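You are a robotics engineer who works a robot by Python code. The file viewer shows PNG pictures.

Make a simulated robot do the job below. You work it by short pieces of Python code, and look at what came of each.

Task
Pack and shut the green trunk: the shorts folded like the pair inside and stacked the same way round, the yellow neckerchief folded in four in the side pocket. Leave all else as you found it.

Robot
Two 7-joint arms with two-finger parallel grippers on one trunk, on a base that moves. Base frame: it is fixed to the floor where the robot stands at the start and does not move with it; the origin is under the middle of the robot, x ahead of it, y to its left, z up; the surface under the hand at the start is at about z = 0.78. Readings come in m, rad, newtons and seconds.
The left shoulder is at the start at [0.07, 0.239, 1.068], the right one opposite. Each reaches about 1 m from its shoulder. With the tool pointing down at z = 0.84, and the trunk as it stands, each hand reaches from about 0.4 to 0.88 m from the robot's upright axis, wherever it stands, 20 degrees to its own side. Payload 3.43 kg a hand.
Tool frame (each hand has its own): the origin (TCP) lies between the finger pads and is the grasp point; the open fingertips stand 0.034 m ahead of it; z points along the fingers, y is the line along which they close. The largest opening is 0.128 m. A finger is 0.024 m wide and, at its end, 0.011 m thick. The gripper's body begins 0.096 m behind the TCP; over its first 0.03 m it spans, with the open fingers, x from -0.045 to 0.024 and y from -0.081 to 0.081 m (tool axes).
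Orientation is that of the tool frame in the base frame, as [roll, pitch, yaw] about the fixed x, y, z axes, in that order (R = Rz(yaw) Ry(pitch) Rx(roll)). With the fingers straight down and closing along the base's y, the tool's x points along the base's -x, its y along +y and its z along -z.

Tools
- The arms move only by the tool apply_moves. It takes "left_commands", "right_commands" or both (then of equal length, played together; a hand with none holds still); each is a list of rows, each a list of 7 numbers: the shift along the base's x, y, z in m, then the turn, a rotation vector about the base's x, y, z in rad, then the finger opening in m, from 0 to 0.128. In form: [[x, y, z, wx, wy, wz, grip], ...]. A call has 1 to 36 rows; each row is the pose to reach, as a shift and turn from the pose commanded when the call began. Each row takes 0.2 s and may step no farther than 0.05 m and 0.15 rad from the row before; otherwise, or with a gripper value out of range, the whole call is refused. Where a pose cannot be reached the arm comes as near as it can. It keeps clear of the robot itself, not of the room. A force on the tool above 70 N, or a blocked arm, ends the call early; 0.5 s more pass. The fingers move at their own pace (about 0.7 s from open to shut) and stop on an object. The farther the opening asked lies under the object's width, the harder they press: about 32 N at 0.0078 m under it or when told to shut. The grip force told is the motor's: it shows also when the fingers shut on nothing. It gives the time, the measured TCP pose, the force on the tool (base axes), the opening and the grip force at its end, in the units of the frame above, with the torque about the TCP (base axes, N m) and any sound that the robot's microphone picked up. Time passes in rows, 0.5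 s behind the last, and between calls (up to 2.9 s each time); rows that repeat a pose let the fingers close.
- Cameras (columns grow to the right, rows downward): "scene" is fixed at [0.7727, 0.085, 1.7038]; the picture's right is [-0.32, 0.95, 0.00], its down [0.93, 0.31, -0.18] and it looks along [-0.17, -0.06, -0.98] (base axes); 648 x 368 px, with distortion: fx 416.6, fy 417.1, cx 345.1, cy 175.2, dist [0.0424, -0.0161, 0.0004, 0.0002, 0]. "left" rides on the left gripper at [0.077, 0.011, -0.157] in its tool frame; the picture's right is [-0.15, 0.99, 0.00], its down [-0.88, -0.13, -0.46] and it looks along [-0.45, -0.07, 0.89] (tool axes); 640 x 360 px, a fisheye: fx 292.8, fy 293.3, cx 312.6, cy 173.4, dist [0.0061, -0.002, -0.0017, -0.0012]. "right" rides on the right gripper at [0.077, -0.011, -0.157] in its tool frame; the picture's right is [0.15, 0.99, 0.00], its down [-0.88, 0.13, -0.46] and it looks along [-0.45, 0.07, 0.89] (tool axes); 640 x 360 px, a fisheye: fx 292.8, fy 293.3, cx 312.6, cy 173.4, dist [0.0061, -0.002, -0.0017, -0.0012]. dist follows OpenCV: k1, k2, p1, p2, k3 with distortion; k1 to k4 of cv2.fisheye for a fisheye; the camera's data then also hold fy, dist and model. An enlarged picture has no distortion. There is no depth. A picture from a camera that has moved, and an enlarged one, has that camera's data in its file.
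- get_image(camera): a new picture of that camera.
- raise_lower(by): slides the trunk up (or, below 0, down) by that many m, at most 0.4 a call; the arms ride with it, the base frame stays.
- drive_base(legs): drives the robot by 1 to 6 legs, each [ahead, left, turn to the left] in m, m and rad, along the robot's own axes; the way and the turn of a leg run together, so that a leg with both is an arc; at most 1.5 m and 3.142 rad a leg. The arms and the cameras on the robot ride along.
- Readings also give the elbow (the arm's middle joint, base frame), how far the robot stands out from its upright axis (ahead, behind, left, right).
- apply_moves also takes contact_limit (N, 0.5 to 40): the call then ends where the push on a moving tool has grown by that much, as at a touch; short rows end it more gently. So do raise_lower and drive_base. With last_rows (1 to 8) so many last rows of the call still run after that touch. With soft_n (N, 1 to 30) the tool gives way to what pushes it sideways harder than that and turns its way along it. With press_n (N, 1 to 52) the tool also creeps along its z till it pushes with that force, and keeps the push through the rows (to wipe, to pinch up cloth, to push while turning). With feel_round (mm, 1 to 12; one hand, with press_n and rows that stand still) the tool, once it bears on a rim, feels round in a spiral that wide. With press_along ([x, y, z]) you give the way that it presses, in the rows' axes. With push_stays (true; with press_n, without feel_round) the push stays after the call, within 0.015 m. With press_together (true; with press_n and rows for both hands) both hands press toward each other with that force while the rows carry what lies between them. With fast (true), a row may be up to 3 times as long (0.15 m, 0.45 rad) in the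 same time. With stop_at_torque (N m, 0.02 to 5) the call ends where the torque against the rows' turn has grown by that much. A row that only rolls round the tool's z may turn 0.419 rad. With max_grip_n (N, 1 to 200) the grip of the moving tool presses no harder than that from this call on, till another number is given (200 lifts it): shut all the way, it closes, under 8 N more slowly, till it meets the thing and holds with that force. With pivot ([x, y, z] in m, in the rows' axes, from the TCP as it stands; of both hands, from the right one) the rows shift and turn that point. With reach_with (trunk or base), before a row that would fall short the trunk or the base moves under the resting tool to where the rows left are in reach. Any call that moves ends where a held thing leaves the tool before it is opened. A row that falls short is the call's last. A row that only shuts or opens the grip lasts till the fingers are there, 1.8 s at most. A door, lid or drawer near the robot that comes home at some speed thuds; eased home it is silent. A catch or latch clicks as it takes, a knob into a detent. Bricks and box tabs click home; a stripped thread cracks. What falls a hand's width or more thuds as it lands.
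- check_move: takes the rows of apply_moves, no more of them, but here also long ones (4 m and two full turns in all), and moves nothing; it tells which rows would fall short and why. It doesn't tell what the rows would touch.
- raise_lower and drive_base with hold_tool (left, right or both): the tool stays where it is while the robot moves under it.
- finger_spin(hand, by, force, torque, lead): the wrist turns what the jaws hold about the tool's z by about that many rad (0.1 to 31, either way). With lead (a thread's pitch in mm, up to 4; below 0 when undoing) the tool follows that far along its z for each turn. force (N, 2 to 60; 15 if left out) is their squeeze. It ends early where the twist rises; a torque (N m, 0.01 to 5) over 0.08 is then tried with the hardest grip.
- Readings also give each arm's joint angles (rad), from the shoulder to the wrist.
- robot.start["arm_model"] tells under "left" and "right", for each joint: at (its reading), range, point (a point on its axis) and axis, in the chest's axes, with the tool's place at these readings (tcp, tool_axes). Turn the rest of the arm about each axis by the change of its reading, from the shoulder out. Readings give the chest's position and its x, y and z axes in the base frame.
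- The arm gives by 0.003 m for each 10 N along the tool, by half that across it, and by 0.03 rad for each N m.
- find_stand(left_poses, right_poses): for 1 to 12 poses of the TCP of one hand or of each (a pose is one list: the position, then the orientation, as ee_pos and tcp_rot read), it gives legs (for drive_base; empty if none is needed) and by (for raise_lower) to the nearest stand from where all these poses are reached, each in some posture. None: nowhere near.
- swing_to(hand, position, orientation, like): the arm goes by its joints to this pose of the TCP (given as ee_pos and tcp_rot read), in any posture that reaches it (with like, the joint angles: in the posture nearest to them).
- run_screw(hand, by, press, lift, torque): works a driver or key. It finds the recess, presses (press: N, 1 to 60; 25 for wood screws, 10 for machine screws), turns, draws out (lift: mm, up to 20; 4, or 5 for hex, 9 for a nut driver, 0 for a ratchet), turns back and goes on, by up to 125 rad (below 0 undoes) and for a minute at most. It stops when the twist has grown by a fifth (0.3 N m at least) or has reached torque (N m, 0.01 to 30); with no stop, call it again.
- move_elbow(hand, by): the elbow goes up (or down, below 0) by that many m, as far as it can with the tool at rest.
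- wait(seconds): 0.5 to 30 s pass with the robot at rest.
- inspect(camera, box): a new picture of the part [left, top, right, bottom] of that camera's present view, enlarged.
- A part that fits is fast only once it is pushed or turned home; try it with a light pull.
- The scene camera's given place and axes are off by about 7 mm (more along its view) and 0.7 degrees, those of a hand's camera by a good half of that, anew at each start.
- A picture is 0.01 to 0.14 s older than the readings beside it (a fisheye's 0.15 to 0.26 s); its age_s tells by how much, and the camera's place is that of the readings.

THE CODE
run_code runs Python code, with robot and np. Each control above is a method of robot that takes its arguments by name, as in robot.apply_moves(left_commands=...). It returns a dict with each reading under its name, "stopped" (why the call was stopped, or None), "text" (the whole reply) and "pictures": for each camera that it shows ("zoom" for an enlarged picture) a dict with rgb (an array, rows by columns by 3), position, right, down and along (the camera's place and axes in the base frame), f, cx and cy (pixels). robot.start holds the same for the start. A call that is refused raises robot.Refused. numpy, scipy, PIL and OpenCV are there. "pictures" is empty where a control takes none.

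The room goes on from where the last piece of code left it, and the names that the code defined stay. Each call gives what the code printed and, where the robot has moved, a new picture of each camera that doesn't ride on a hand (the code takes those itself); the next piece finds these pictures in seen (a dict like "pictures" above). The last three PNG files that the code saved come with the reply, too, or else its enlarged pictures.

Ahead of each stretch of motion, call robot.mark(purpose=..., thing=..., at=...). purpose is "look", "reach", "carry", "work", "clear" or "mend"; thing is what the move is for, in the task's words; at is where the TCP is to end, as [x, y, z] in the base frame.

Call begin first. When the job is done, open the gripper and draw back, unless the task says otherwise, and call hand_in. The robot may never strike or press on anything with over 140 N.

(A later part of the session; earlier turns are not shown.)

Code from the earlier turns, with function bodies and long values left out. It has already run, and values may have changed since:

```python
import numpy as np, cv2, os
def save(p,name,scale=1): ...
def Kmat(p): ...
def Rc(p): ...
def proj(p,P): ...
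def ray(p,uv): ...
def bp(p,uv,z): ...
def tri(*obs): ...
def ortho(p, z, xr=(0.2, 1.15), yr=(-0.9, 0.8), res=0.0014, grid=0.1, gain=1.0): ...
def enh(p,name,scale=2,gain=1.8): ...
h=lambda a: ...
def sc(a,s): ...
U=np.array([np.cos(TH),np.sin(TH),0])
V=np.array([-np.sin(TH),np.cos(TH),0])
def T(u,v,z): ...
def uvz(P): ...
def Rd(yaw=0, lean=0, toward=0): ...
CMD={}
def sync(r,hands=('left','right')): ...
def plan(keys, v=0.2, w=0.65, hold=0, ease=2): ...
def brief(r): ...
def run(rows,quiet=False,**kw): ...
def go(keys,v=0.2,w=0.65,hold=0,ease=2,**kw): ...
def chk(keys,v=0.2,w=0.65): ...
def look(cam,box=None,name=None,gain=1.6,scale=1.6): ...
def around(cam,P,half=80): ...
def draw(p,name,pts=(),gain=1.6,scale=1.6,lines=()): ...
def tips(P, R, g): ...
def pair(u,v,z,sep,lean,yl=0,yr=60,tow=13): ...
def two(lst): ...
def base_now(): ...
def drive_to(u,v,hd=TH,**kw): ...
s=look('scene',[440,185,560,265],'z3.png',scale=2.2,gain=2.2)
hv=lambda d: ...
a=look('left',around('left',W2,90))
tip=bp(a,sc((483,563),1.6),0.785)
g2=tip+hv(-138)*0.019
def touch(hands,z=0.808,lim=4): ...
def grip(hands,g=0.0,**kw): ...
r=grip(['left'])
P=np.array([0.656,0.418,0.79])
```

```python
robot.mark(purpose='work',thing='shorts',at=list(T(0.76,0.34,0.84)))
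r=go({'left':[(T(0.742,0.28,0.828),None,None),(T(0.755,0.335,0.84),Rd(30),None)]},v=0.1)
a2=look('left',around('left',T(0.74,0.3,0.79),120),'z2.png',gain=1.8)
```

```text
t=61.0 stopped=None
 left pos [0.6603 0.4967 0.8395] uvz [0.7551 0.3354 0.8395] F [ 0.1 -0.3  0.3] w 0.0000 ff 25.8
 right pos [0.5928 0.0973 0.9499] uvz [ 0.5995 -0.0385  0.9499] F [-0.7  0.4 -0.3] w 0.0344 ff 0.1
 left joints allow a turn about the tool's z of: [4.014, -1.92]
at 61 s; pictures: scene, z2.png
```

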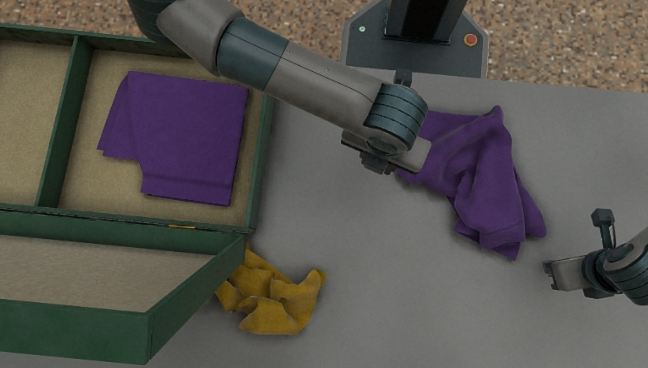

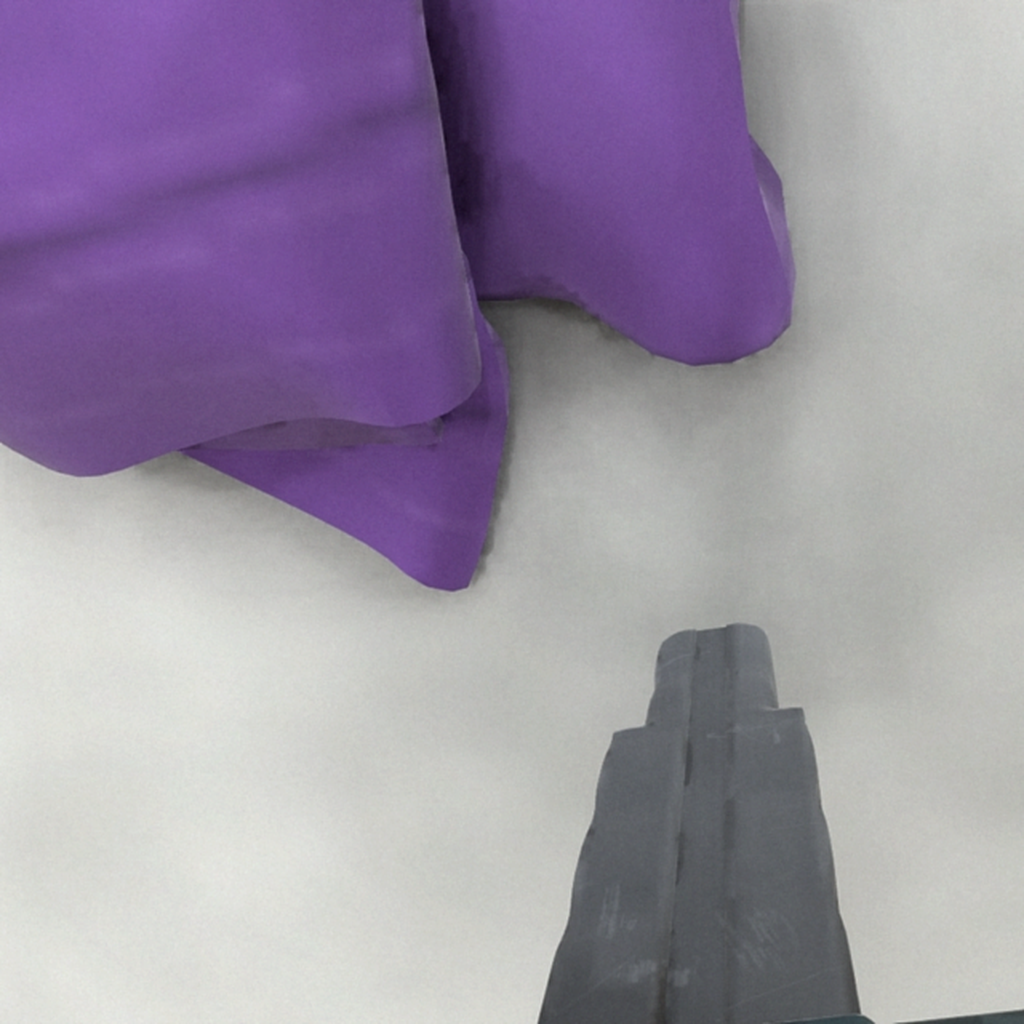

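```python
s=look('scene',[440,185,560,275],'z3.png',scale=2.2,gain=2.2)
P=np.array([0.655,0.365,0.80])
b=look('right',around('right',P,50),'z1.png',gain=1.8)
a=look('left',around('left',P,70),'z2.png',gain=1.8)
print({k:(v[0],v[2]) for k,v in CMD.items()})
```

```text
{'left': (array([0.6603, 0.4963, 0.84  ]), 0.0), 'right': (array([0.5936, 0.096 , 0.95  ]), 0.035)}
at 61 s; pictures: z3.png, z1.png, z2.png
```

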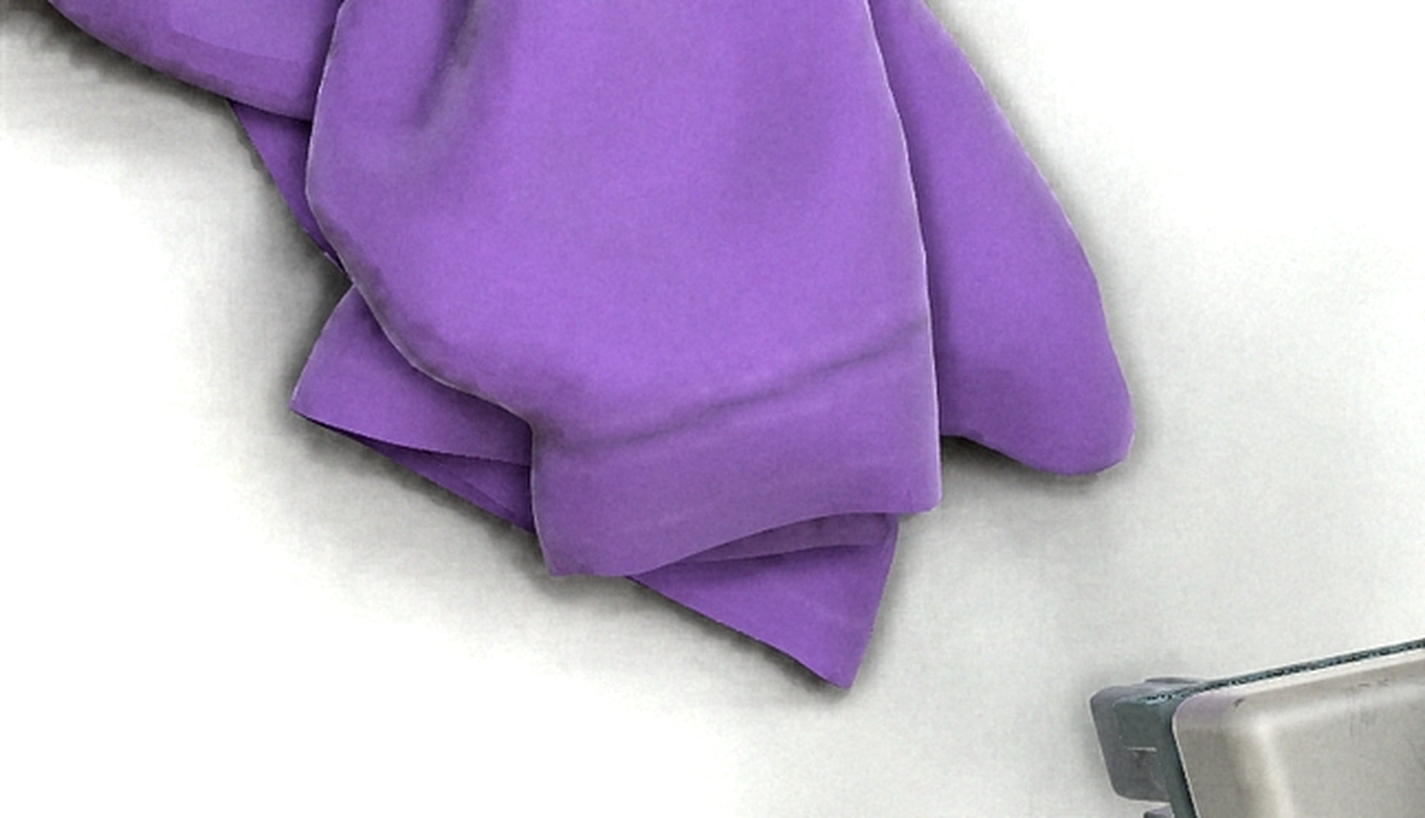

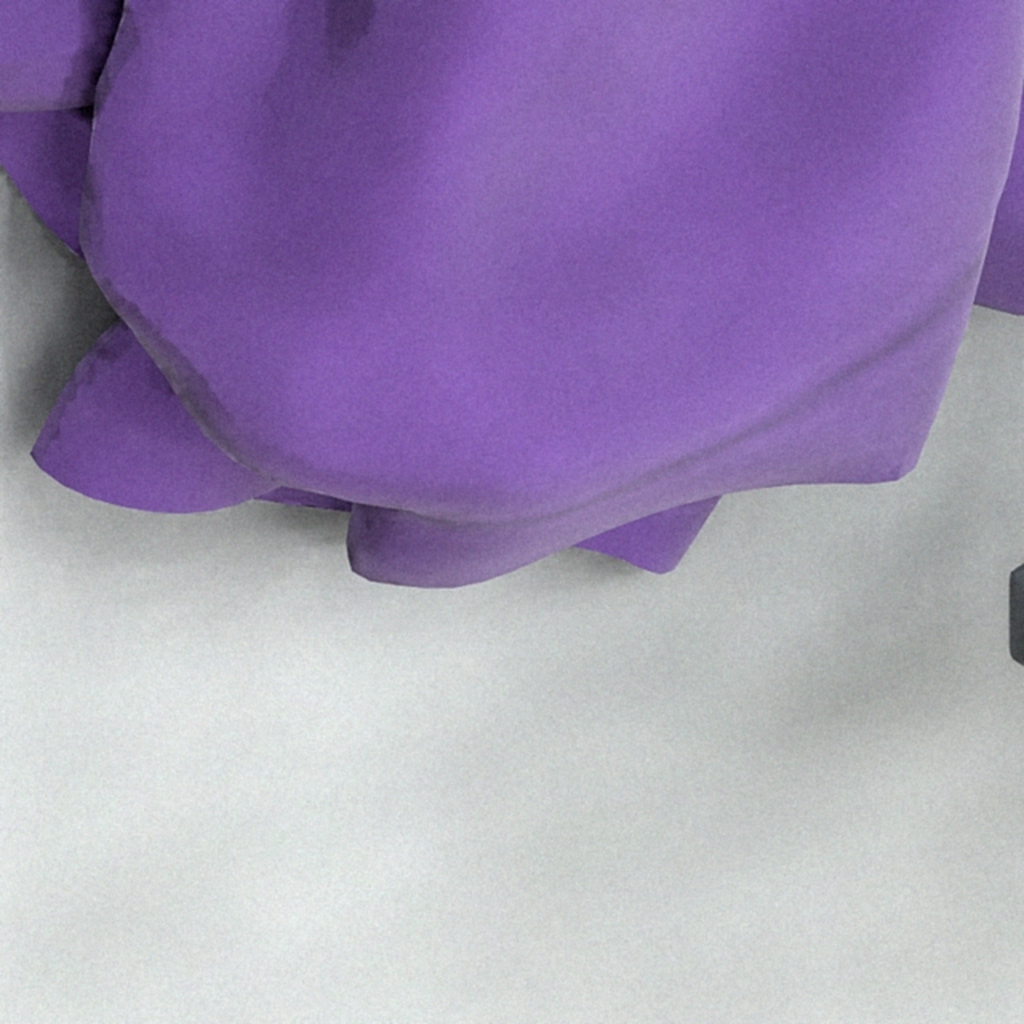

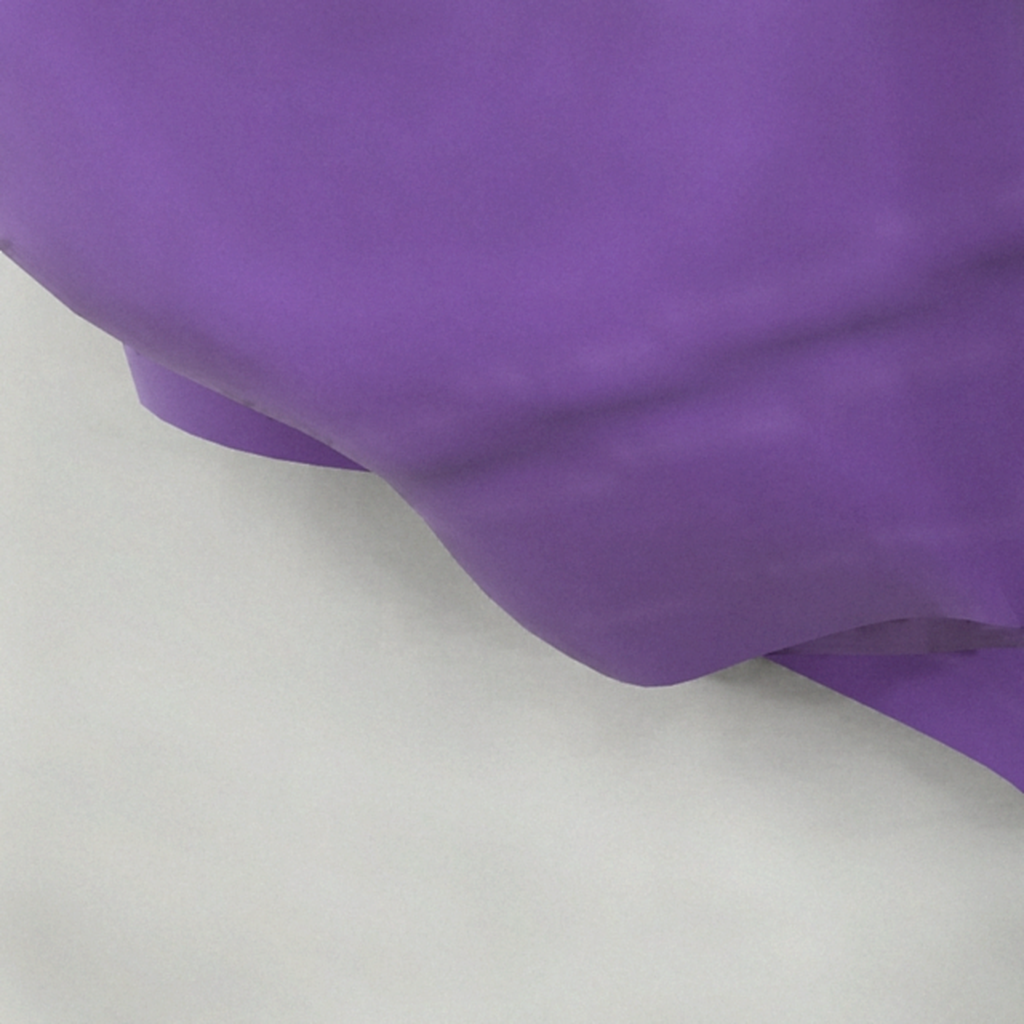

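```python
S=lambda p:(s,sc(p,2.2)); A=lambda p:(a,sc(p,1.6)); B=lambda p:(b,sc(p,1.6))
for n,o in [('W1 tip',[S((552,574)),B((365,579))]),('edge bulge',[S((610,576)),B((440,587)),A((650,686))]),('kink',[S((530,422)),A((385,478))]),('kink2',[S((530,422)),B((330,497))]),
  ('left fold',[S((290,405)),B((32,455)),A((141,403))]),('right fold',[S((935,510)),B((905,478))]),('W2',[S((848,688)),B((668,572))]),('hip',[S((310,195)),B((82,240))]),('hip2',[S((415,365)),B((225,455))]),
  ('cross',[S((630,576)),A((762,656))]),('midedge',[S((420,450)),B((190,512)),A((270,462))])]:
    X,e=tri(*o); print(n,X,np.round(e,4))
```

```text
W1 tip [0.6689 0.356  0.8015] [0.0002 0.0002]
edge bulge [0.6657 0.3675 0.8054] [0.0005 0.0021 0.0018]
kink [0.6409 0.3381 0.8185] [0.0021 0.0021]
kink2 [0.6421 0.3335 0.818 ] [0.0048 0.0048]
left fold [0.6506 0.2884 0.7949] [0.001  0.0014 0.0019]
right fold [0.6314 0.4271 0.8227] [0.0027 0.0027]
W2 [0.6714 0.4332 0.7849] [0.0017 0.0017]
hip [0.6027 0.2767 0.8067] [0.0007 0.0007]
hip2 [0.6359 0.3071 0.8198] [0.0014 0.0014]
cross [0.6603 0.377  0.7879] [0.0017 0.0017]
midedge [0.6521 0.3153 0.8067] [0.0025 0.003  0.0018]
at 61 s; pictures: none, as the robot has not moved
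```

```python
robot.mark(purpose='mend',thing='shorts',at=[0.6214,0.4155,0.835])
keys={'left':[([0.645,0.465,0.885],None,0.04),([0.6214,0.4165,0.875],Rd(26),0.05),([0.6214,0.4165,0.835],None,None)]}
r=go(keys,v=0.12,quiet=True)
a1=look('left',around('left',[0.6214,0.4165,0.81],110),'z1.png',gain=1.8)
r=grip(['left'])
a2=look('left',around('left',[0.6214,0.4165,0.81],110),'z2.png',gain=1.8)
```

```text
t=65.9 stopped=None
 left pos [0.6216 0.4169 0.8347] uvz [0.6995 0.2664 0.8347] F [ 0.4 -0.3  1.3] w 0.0068 ff 21.2
 right pos [0.5928 0.097  0.9498] uvz [ 0.5994 -0.0388  0.9498] F [-0.4  0.4  0.6] w 0.0344 ff 0.0
 left joints allow a turn about the tool's z of: [4.189, -1.745]
at 66 s; pictures: scene, z1.png, z2.png
```

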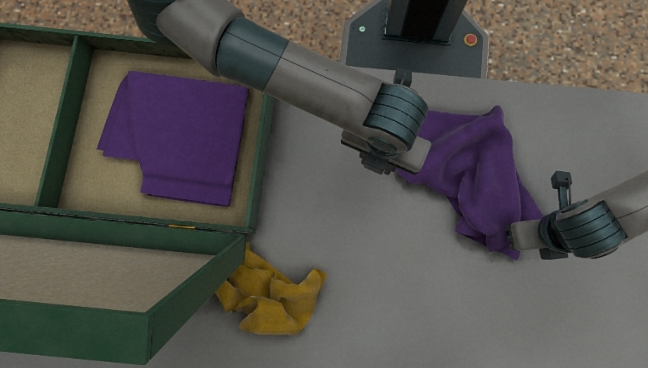

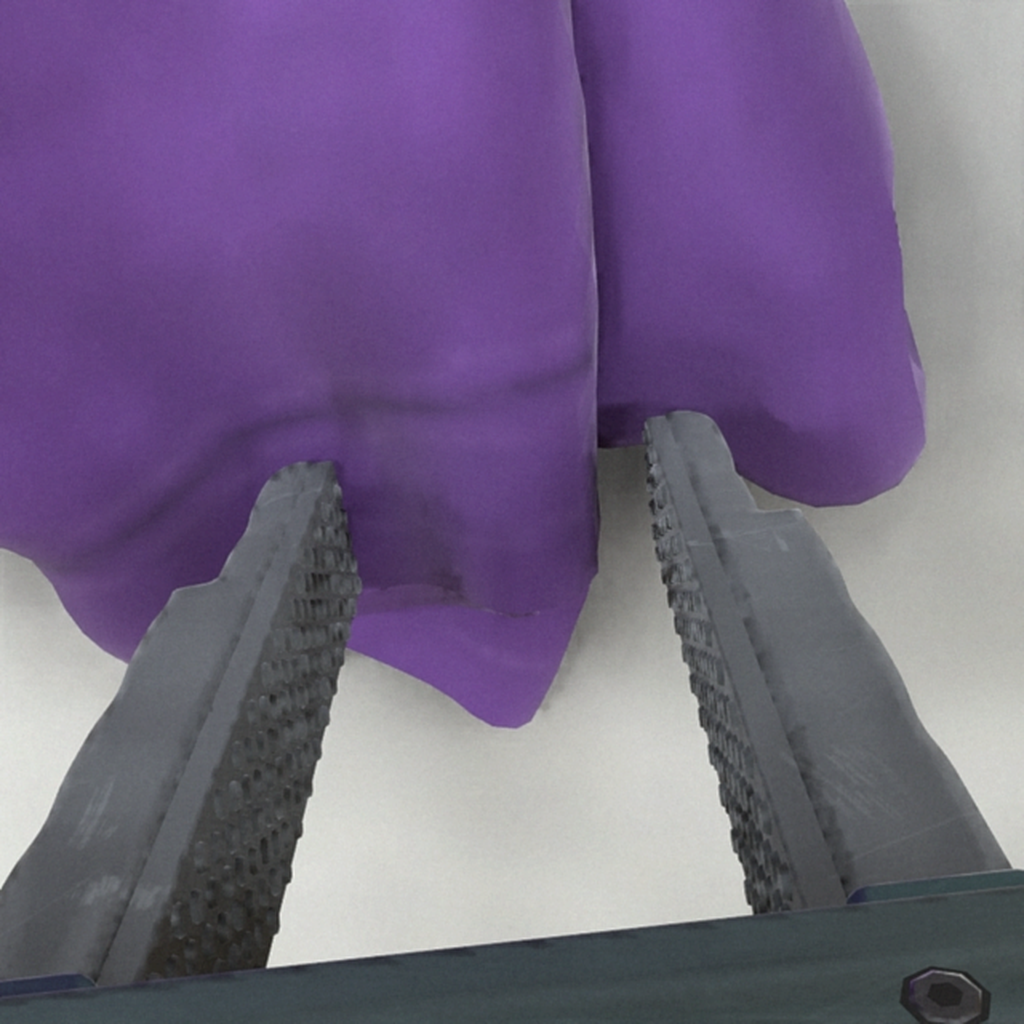

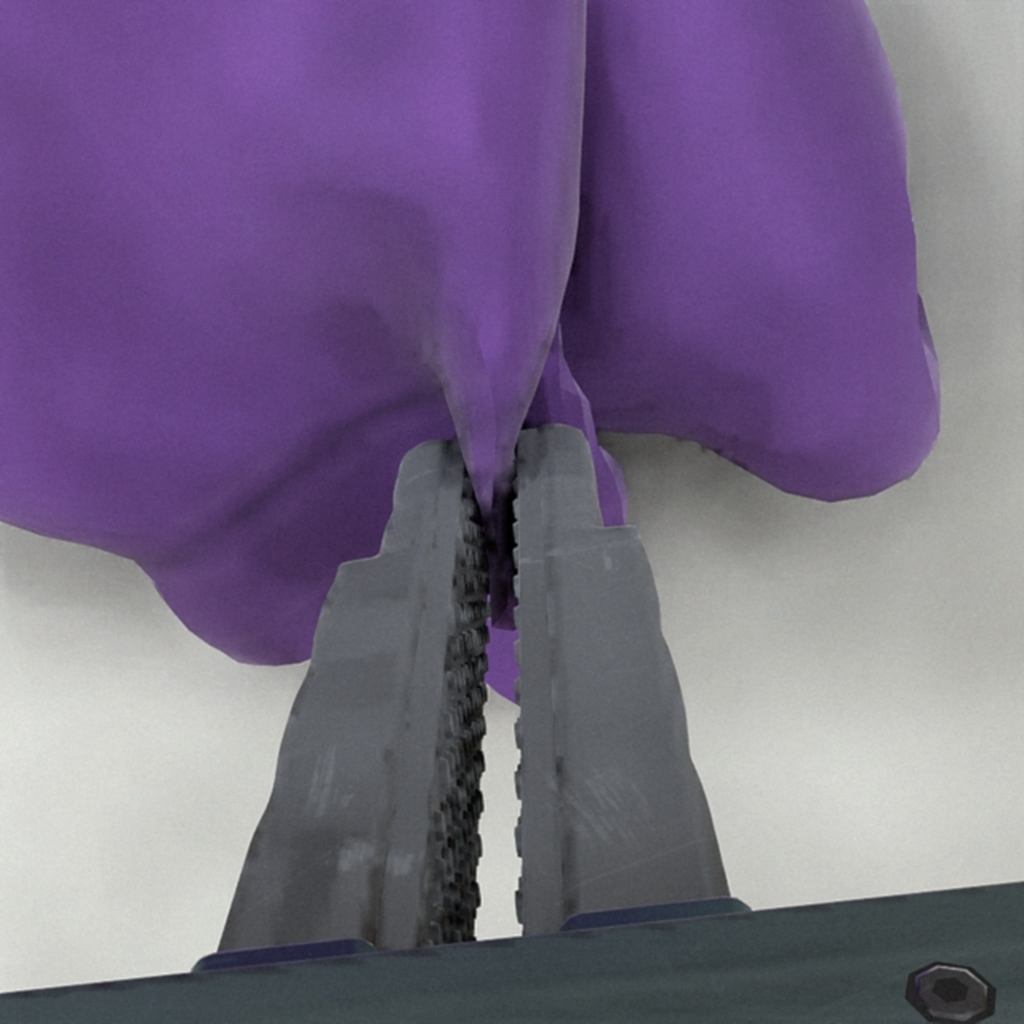

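```python
robot.mark(purpose='work',thing='shorts',at=list(T(0.72,0.01,0.92)))
keys={'left':[(T(0.705,0.245,0.90),None,None),(T(0.715,0.13,0.945),Rd(18),None),(T(0.72,0.0,0.925),Rd(13),None)],
      'right':[(T(0.595,-0.07,0.952),None,None),(T(0.585,-0.15,0.96),None,None),(T(0.575,-0.21,0.965),Rd(-15),0.05)]}
chk(keys)
r=go(keys,v=0.15)
s=look('scene',[340,80,580,290],'z3.png',scale=2.2,gain=2.0)
b=look('right',around('right',T(0.7,0.03,0.83),110),'z1.png',gain=1.8)
a=look('left',around('left',T(0.66,0.03,0.8),150),'z2.png',gain=1.8)
```

```text
11 rows: every row is in reach
t=70.2 stopped=None
 left pos [0.7017 0.1615 0.9241] uvz [ 0.72   -0.0005  0.9241] F [-0.9  0.3 -0.5] w 0.0064 ff 20.7
 right pos [ 0.6071 -0.0753  0.9645] uvz [ 0.5746 -0.2099  0.9645] F [-0.1  0.5 -0.2] w 0.0510 ff 0.0
 left joints allow a turn about the tool's z of: [4.014, -2.269] | right joints allow a turn about the tool's z of: [4.887, -1.222]
at 70 s; pictures: scene, z3.png, z1.png, z2.png
```

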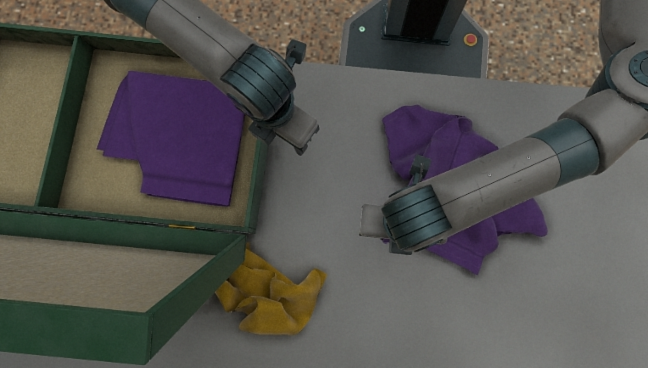

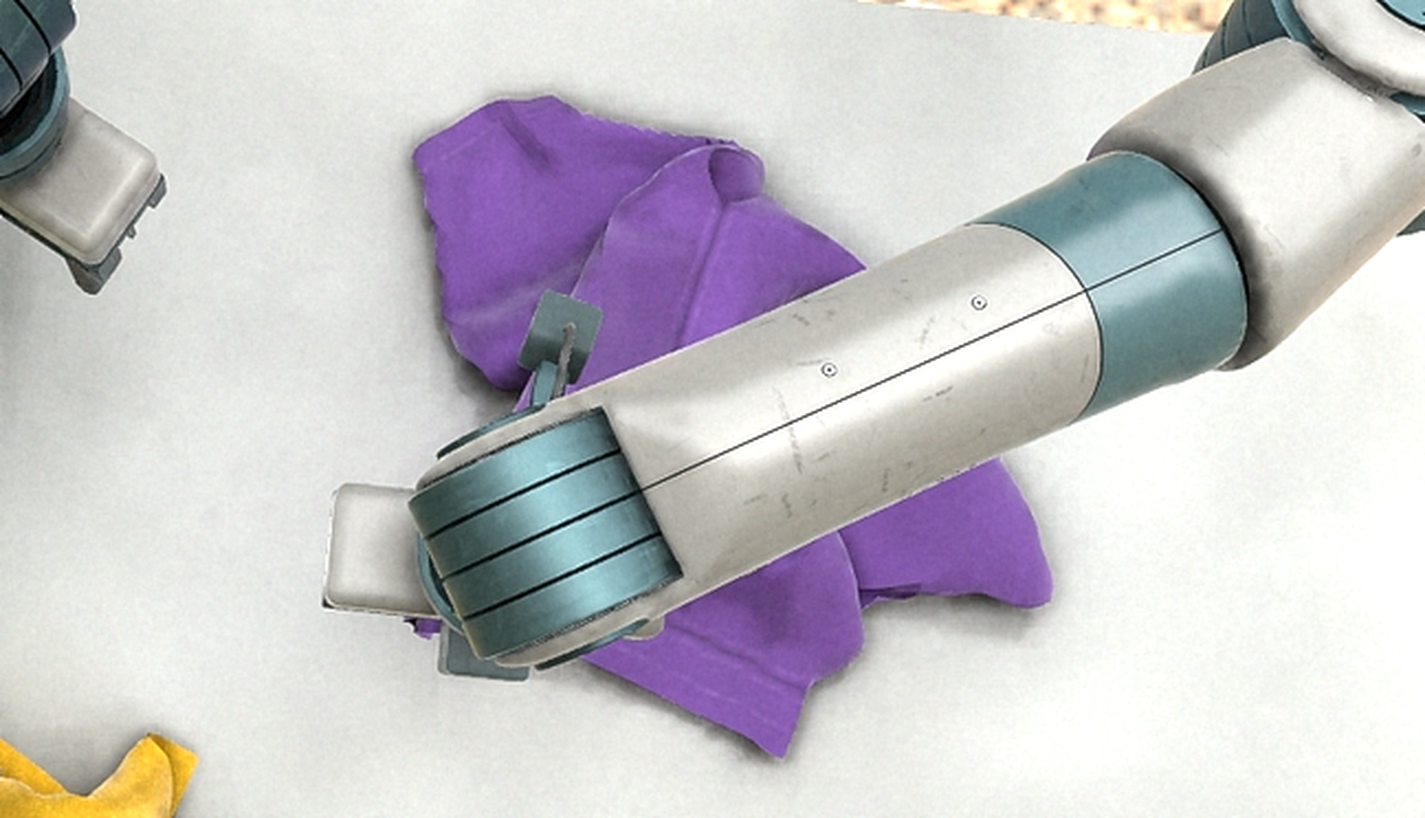

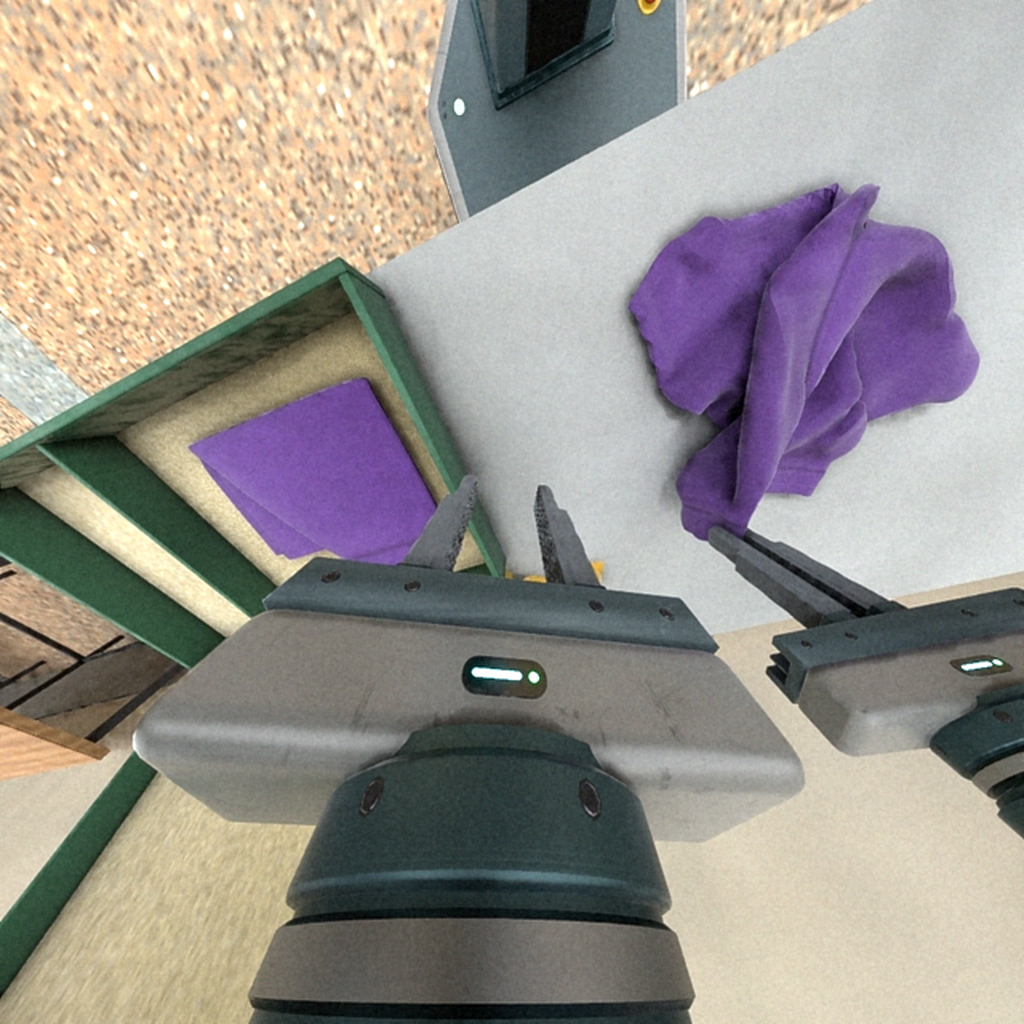

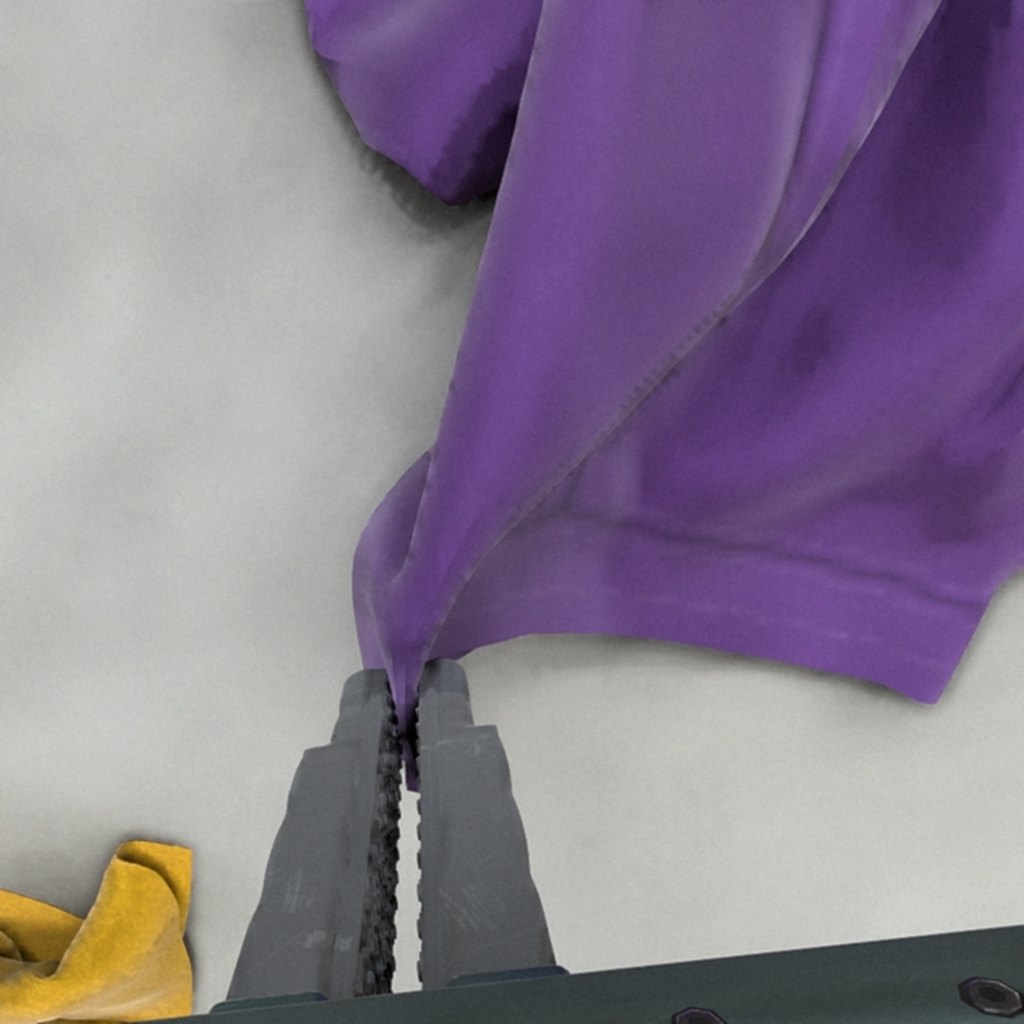

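```python
P=T(0.72,-0.01,0.85)
b=look('right',around('right',P,42),'z1.png',gain=1.9)
s=look('scene',around('scene',P,40),'z3.png',scale=2.0,gain=2.0)
print(uvz(b['position']),b['f'])
```

```text
[ 0.5006 -0.1829  1.1215] 1351.4
at 70 s; pictures: z1.png, z3.png
```

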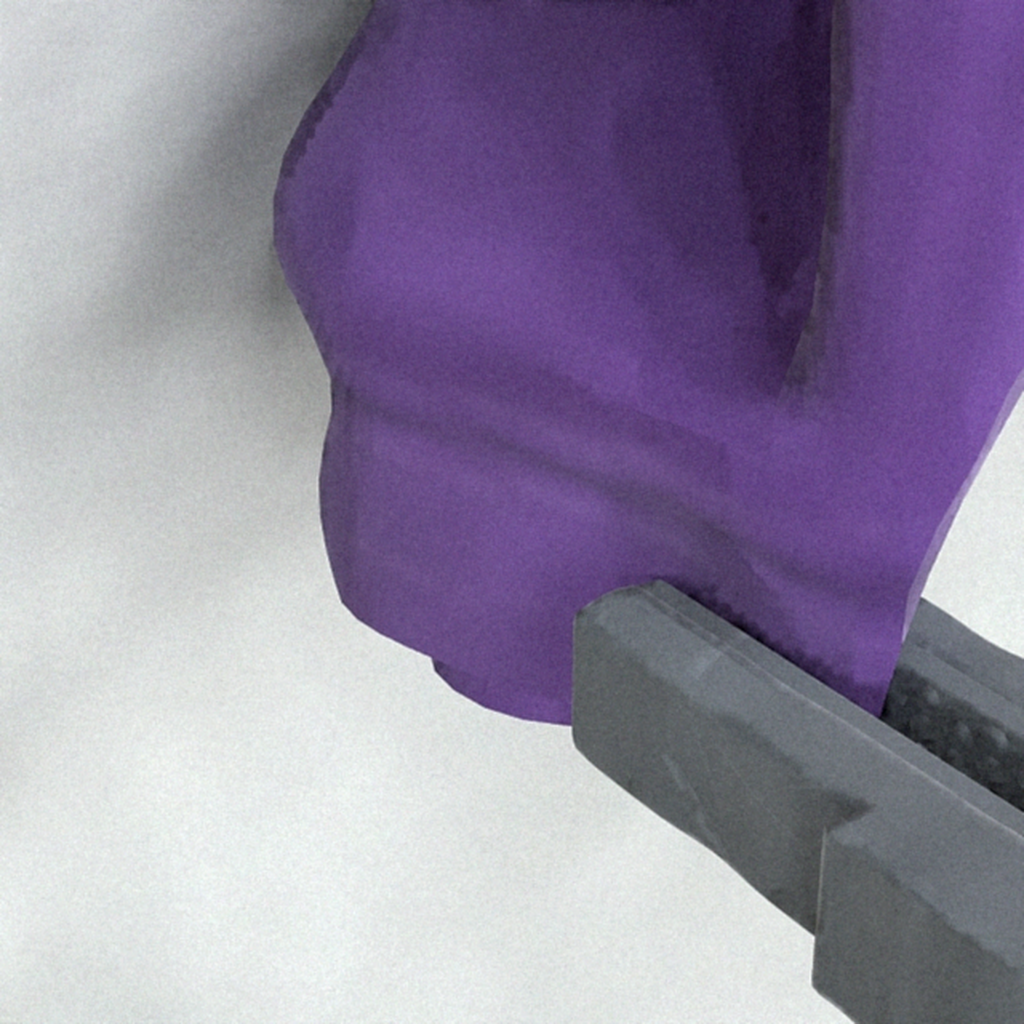

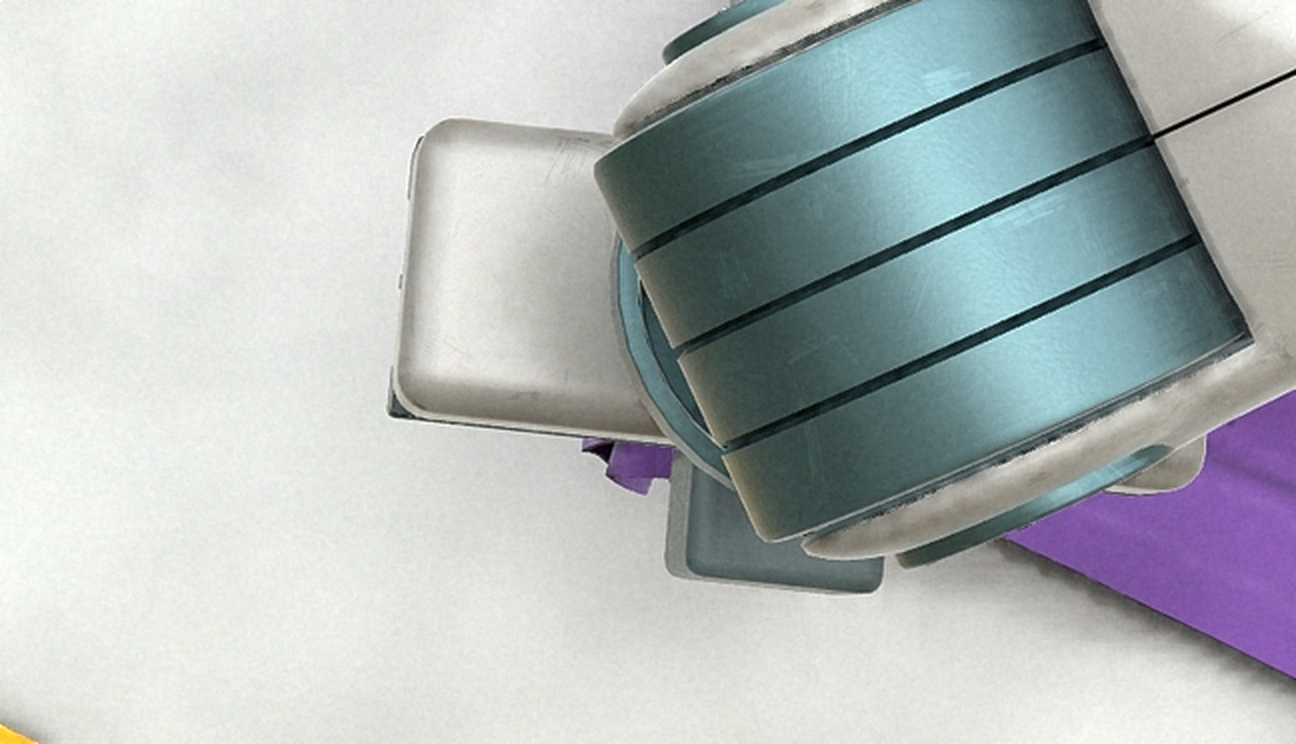

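```python
robot.mark(purpose='carry',thing='shorts',at=list(T(0.72,0.025,0.832)))
r=go({'left':[(T(0.722,-0.045,0.905),None,None),(T(0.722,-0.04,0.872),None,None),(T(0.72,0.025,0.832),None,None)]},v=0.1,quiet=True)
b=look('right',around('right',T(0.71,-0.02,0.8),55),'z1.png',gain=1.9)
```

```text
at 73 s; pictures: scene, z1.png
```

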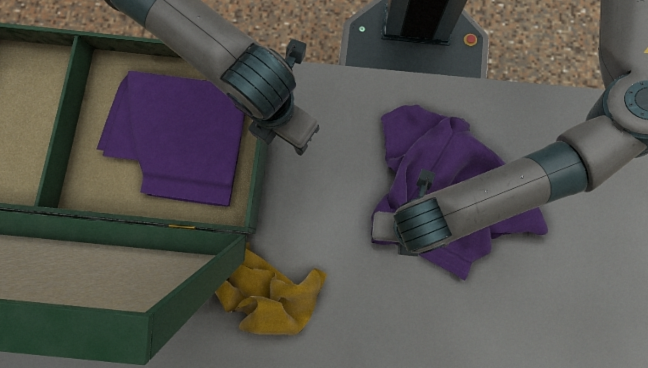

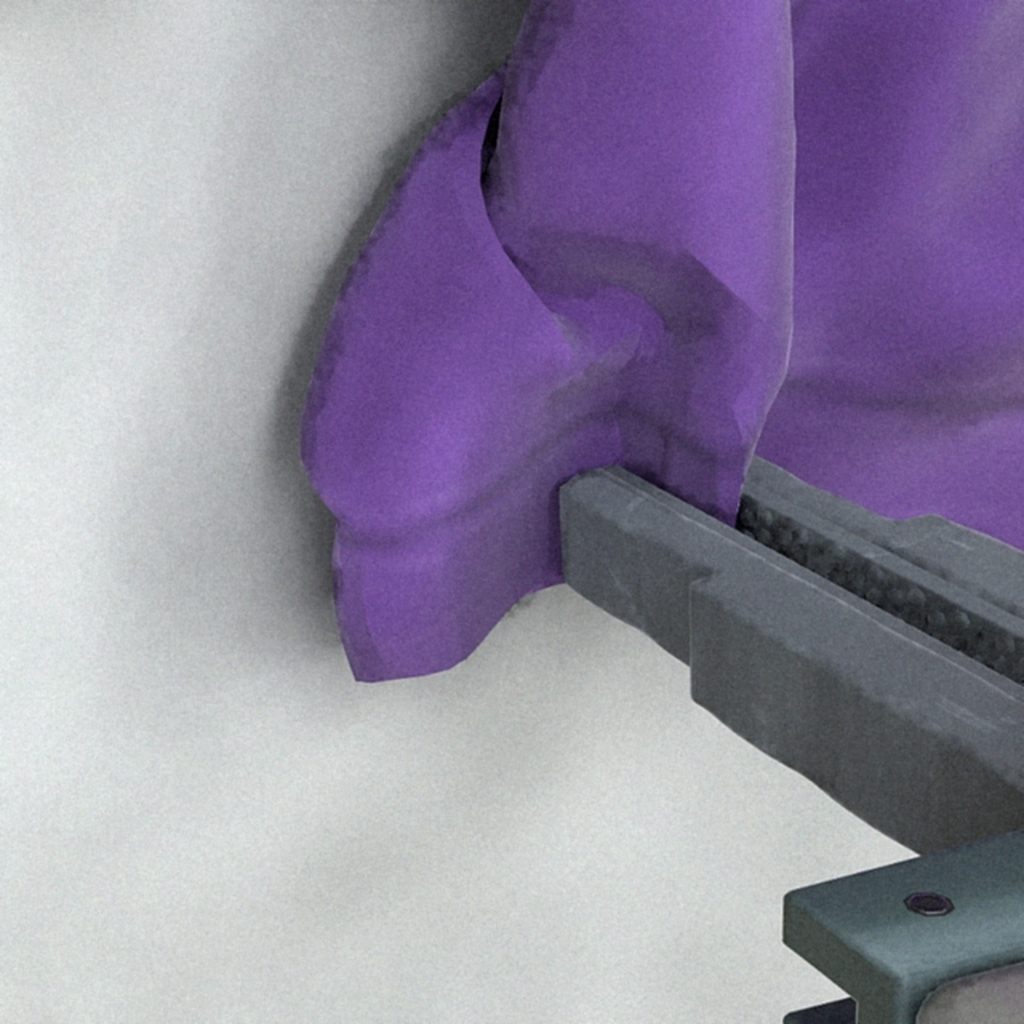

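```python
W1=bp(b,sc((356,682),1.6),0.787); W1e=bp(b,sc((560,583),1.6),0.787); W1s=bp(b,sc((335,520),1.6),0.79)
s=look('scene',[430,230,510,290]); enh(s,'z3.png',2,2)
W2=bp(seen['scene'],(465.5,279.5),0.785)
print(uvz(W1),uvz(W1e),uvz(W1s),uvz(W2))
gR=W1-U*0.03+V*0.014; gL=W2-U*0.034-V*0.01
keys={'left':[(T(0.72,0.028,0.885),None,None),(T(0.74,0.12,0.90),Rd(-25),None),(np.r_[gL[:2],0.885],Rd(-62),0.04)],
      'right':[(T(0.59,-0.205,0.96),Rd(-20),None),(T(0.66,-0.13,0.925),Rd(-52),None),(np.r_[gR[:2],0.885],Rd(-80),0.04)]}
chk(keys)
```

```text
[ 0.7478 -0.032   0.787 ] [0.7384 0.0092 0.787 ] [ 0.7064 -0.0341  0.79  ] [0.8003 0.1696 0.785 ]
14 rows: every row is in reach
at 73 s; pictures: scene, z3.png
```

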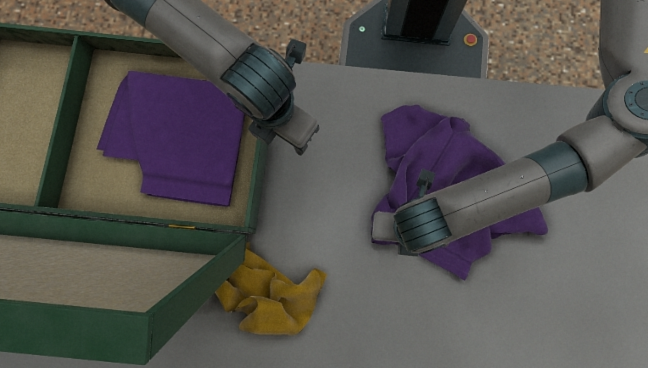

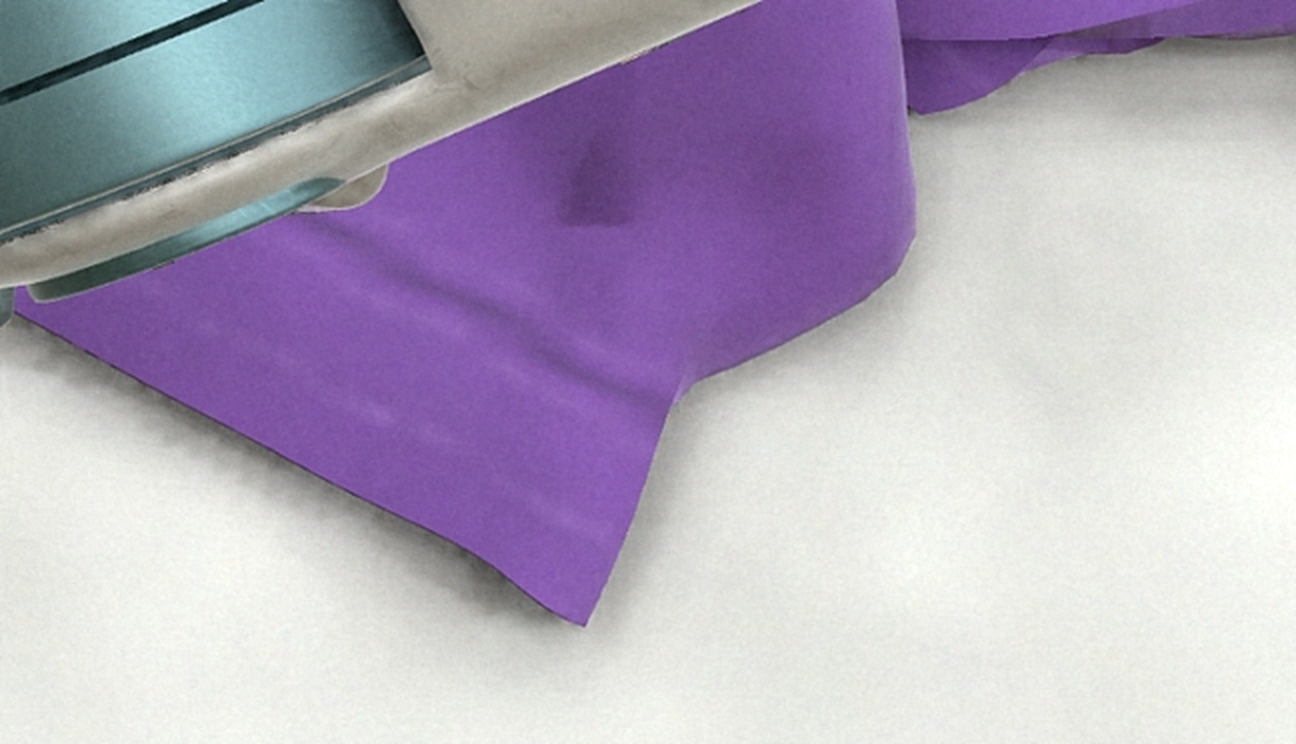

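```python
W2=bp(s,sc((585,626),2),0.785)
gL=W2+hv(176)*0.033+hv(-100)*0.014
keys={'left':[(T(0.72,0.028,0.885),None,None),(T(0.745,0.12,0.90),Rd(-45),None),(np.r_[gL[:2],0.885],Rd(-98),0.04)],
      'right':[(T(0.59,-0.205,0.96),Rd(-20),None),(T(0.66,-0.14,0.925),Rd(-52),None),(np.r_[gR[:2],0.885],Rd(-80),0.04)]}
chk(keys)
robot.mark(purpose='clear',thing='shorts',at=list(T(0.72,0.028,0.885)))
grip(['left'],0.035,quiet=True)
robot.mark(purpose='reach',thing='shorts',at=[gL[0],gL[1],0.82])
r=go(keys)
a=look('left',around('left',gL,100)); b=look('right',around('right',gR,100))
draw(a,'z1.png',[W2],lines=tips([gL[0],gL[1],0.82],Rd(-98),0.04),gain=1.8)
draw(b,'z2.png',[W1],lines=tips([gR[0],gR[1],0.82],Rd(-80),0.04),gain=1.8)
```

```text
19 rows: every row is in reach
t=78.7 stopped=None
 left pos [0.7091 0.3342 0.884 ] uvz [0.7661 0.1661 0.884 ] F [ 0.  -0.3  0.5] w 0.0404 ff 0.0
 right pos [0.7026 0.1446 0.8853] uvz [ 0.7171 -0.0172  0.8853] F [0.1 0.1 0.3] w 0.0410 ff 0.0
 left joints allow a turn about the tool's z of: [1.92, -4.363] | right joints allow a turn about the tool's z of: [3.84, -2.443]
at 79 s; pictures: scene, z1.png, z2.png
```

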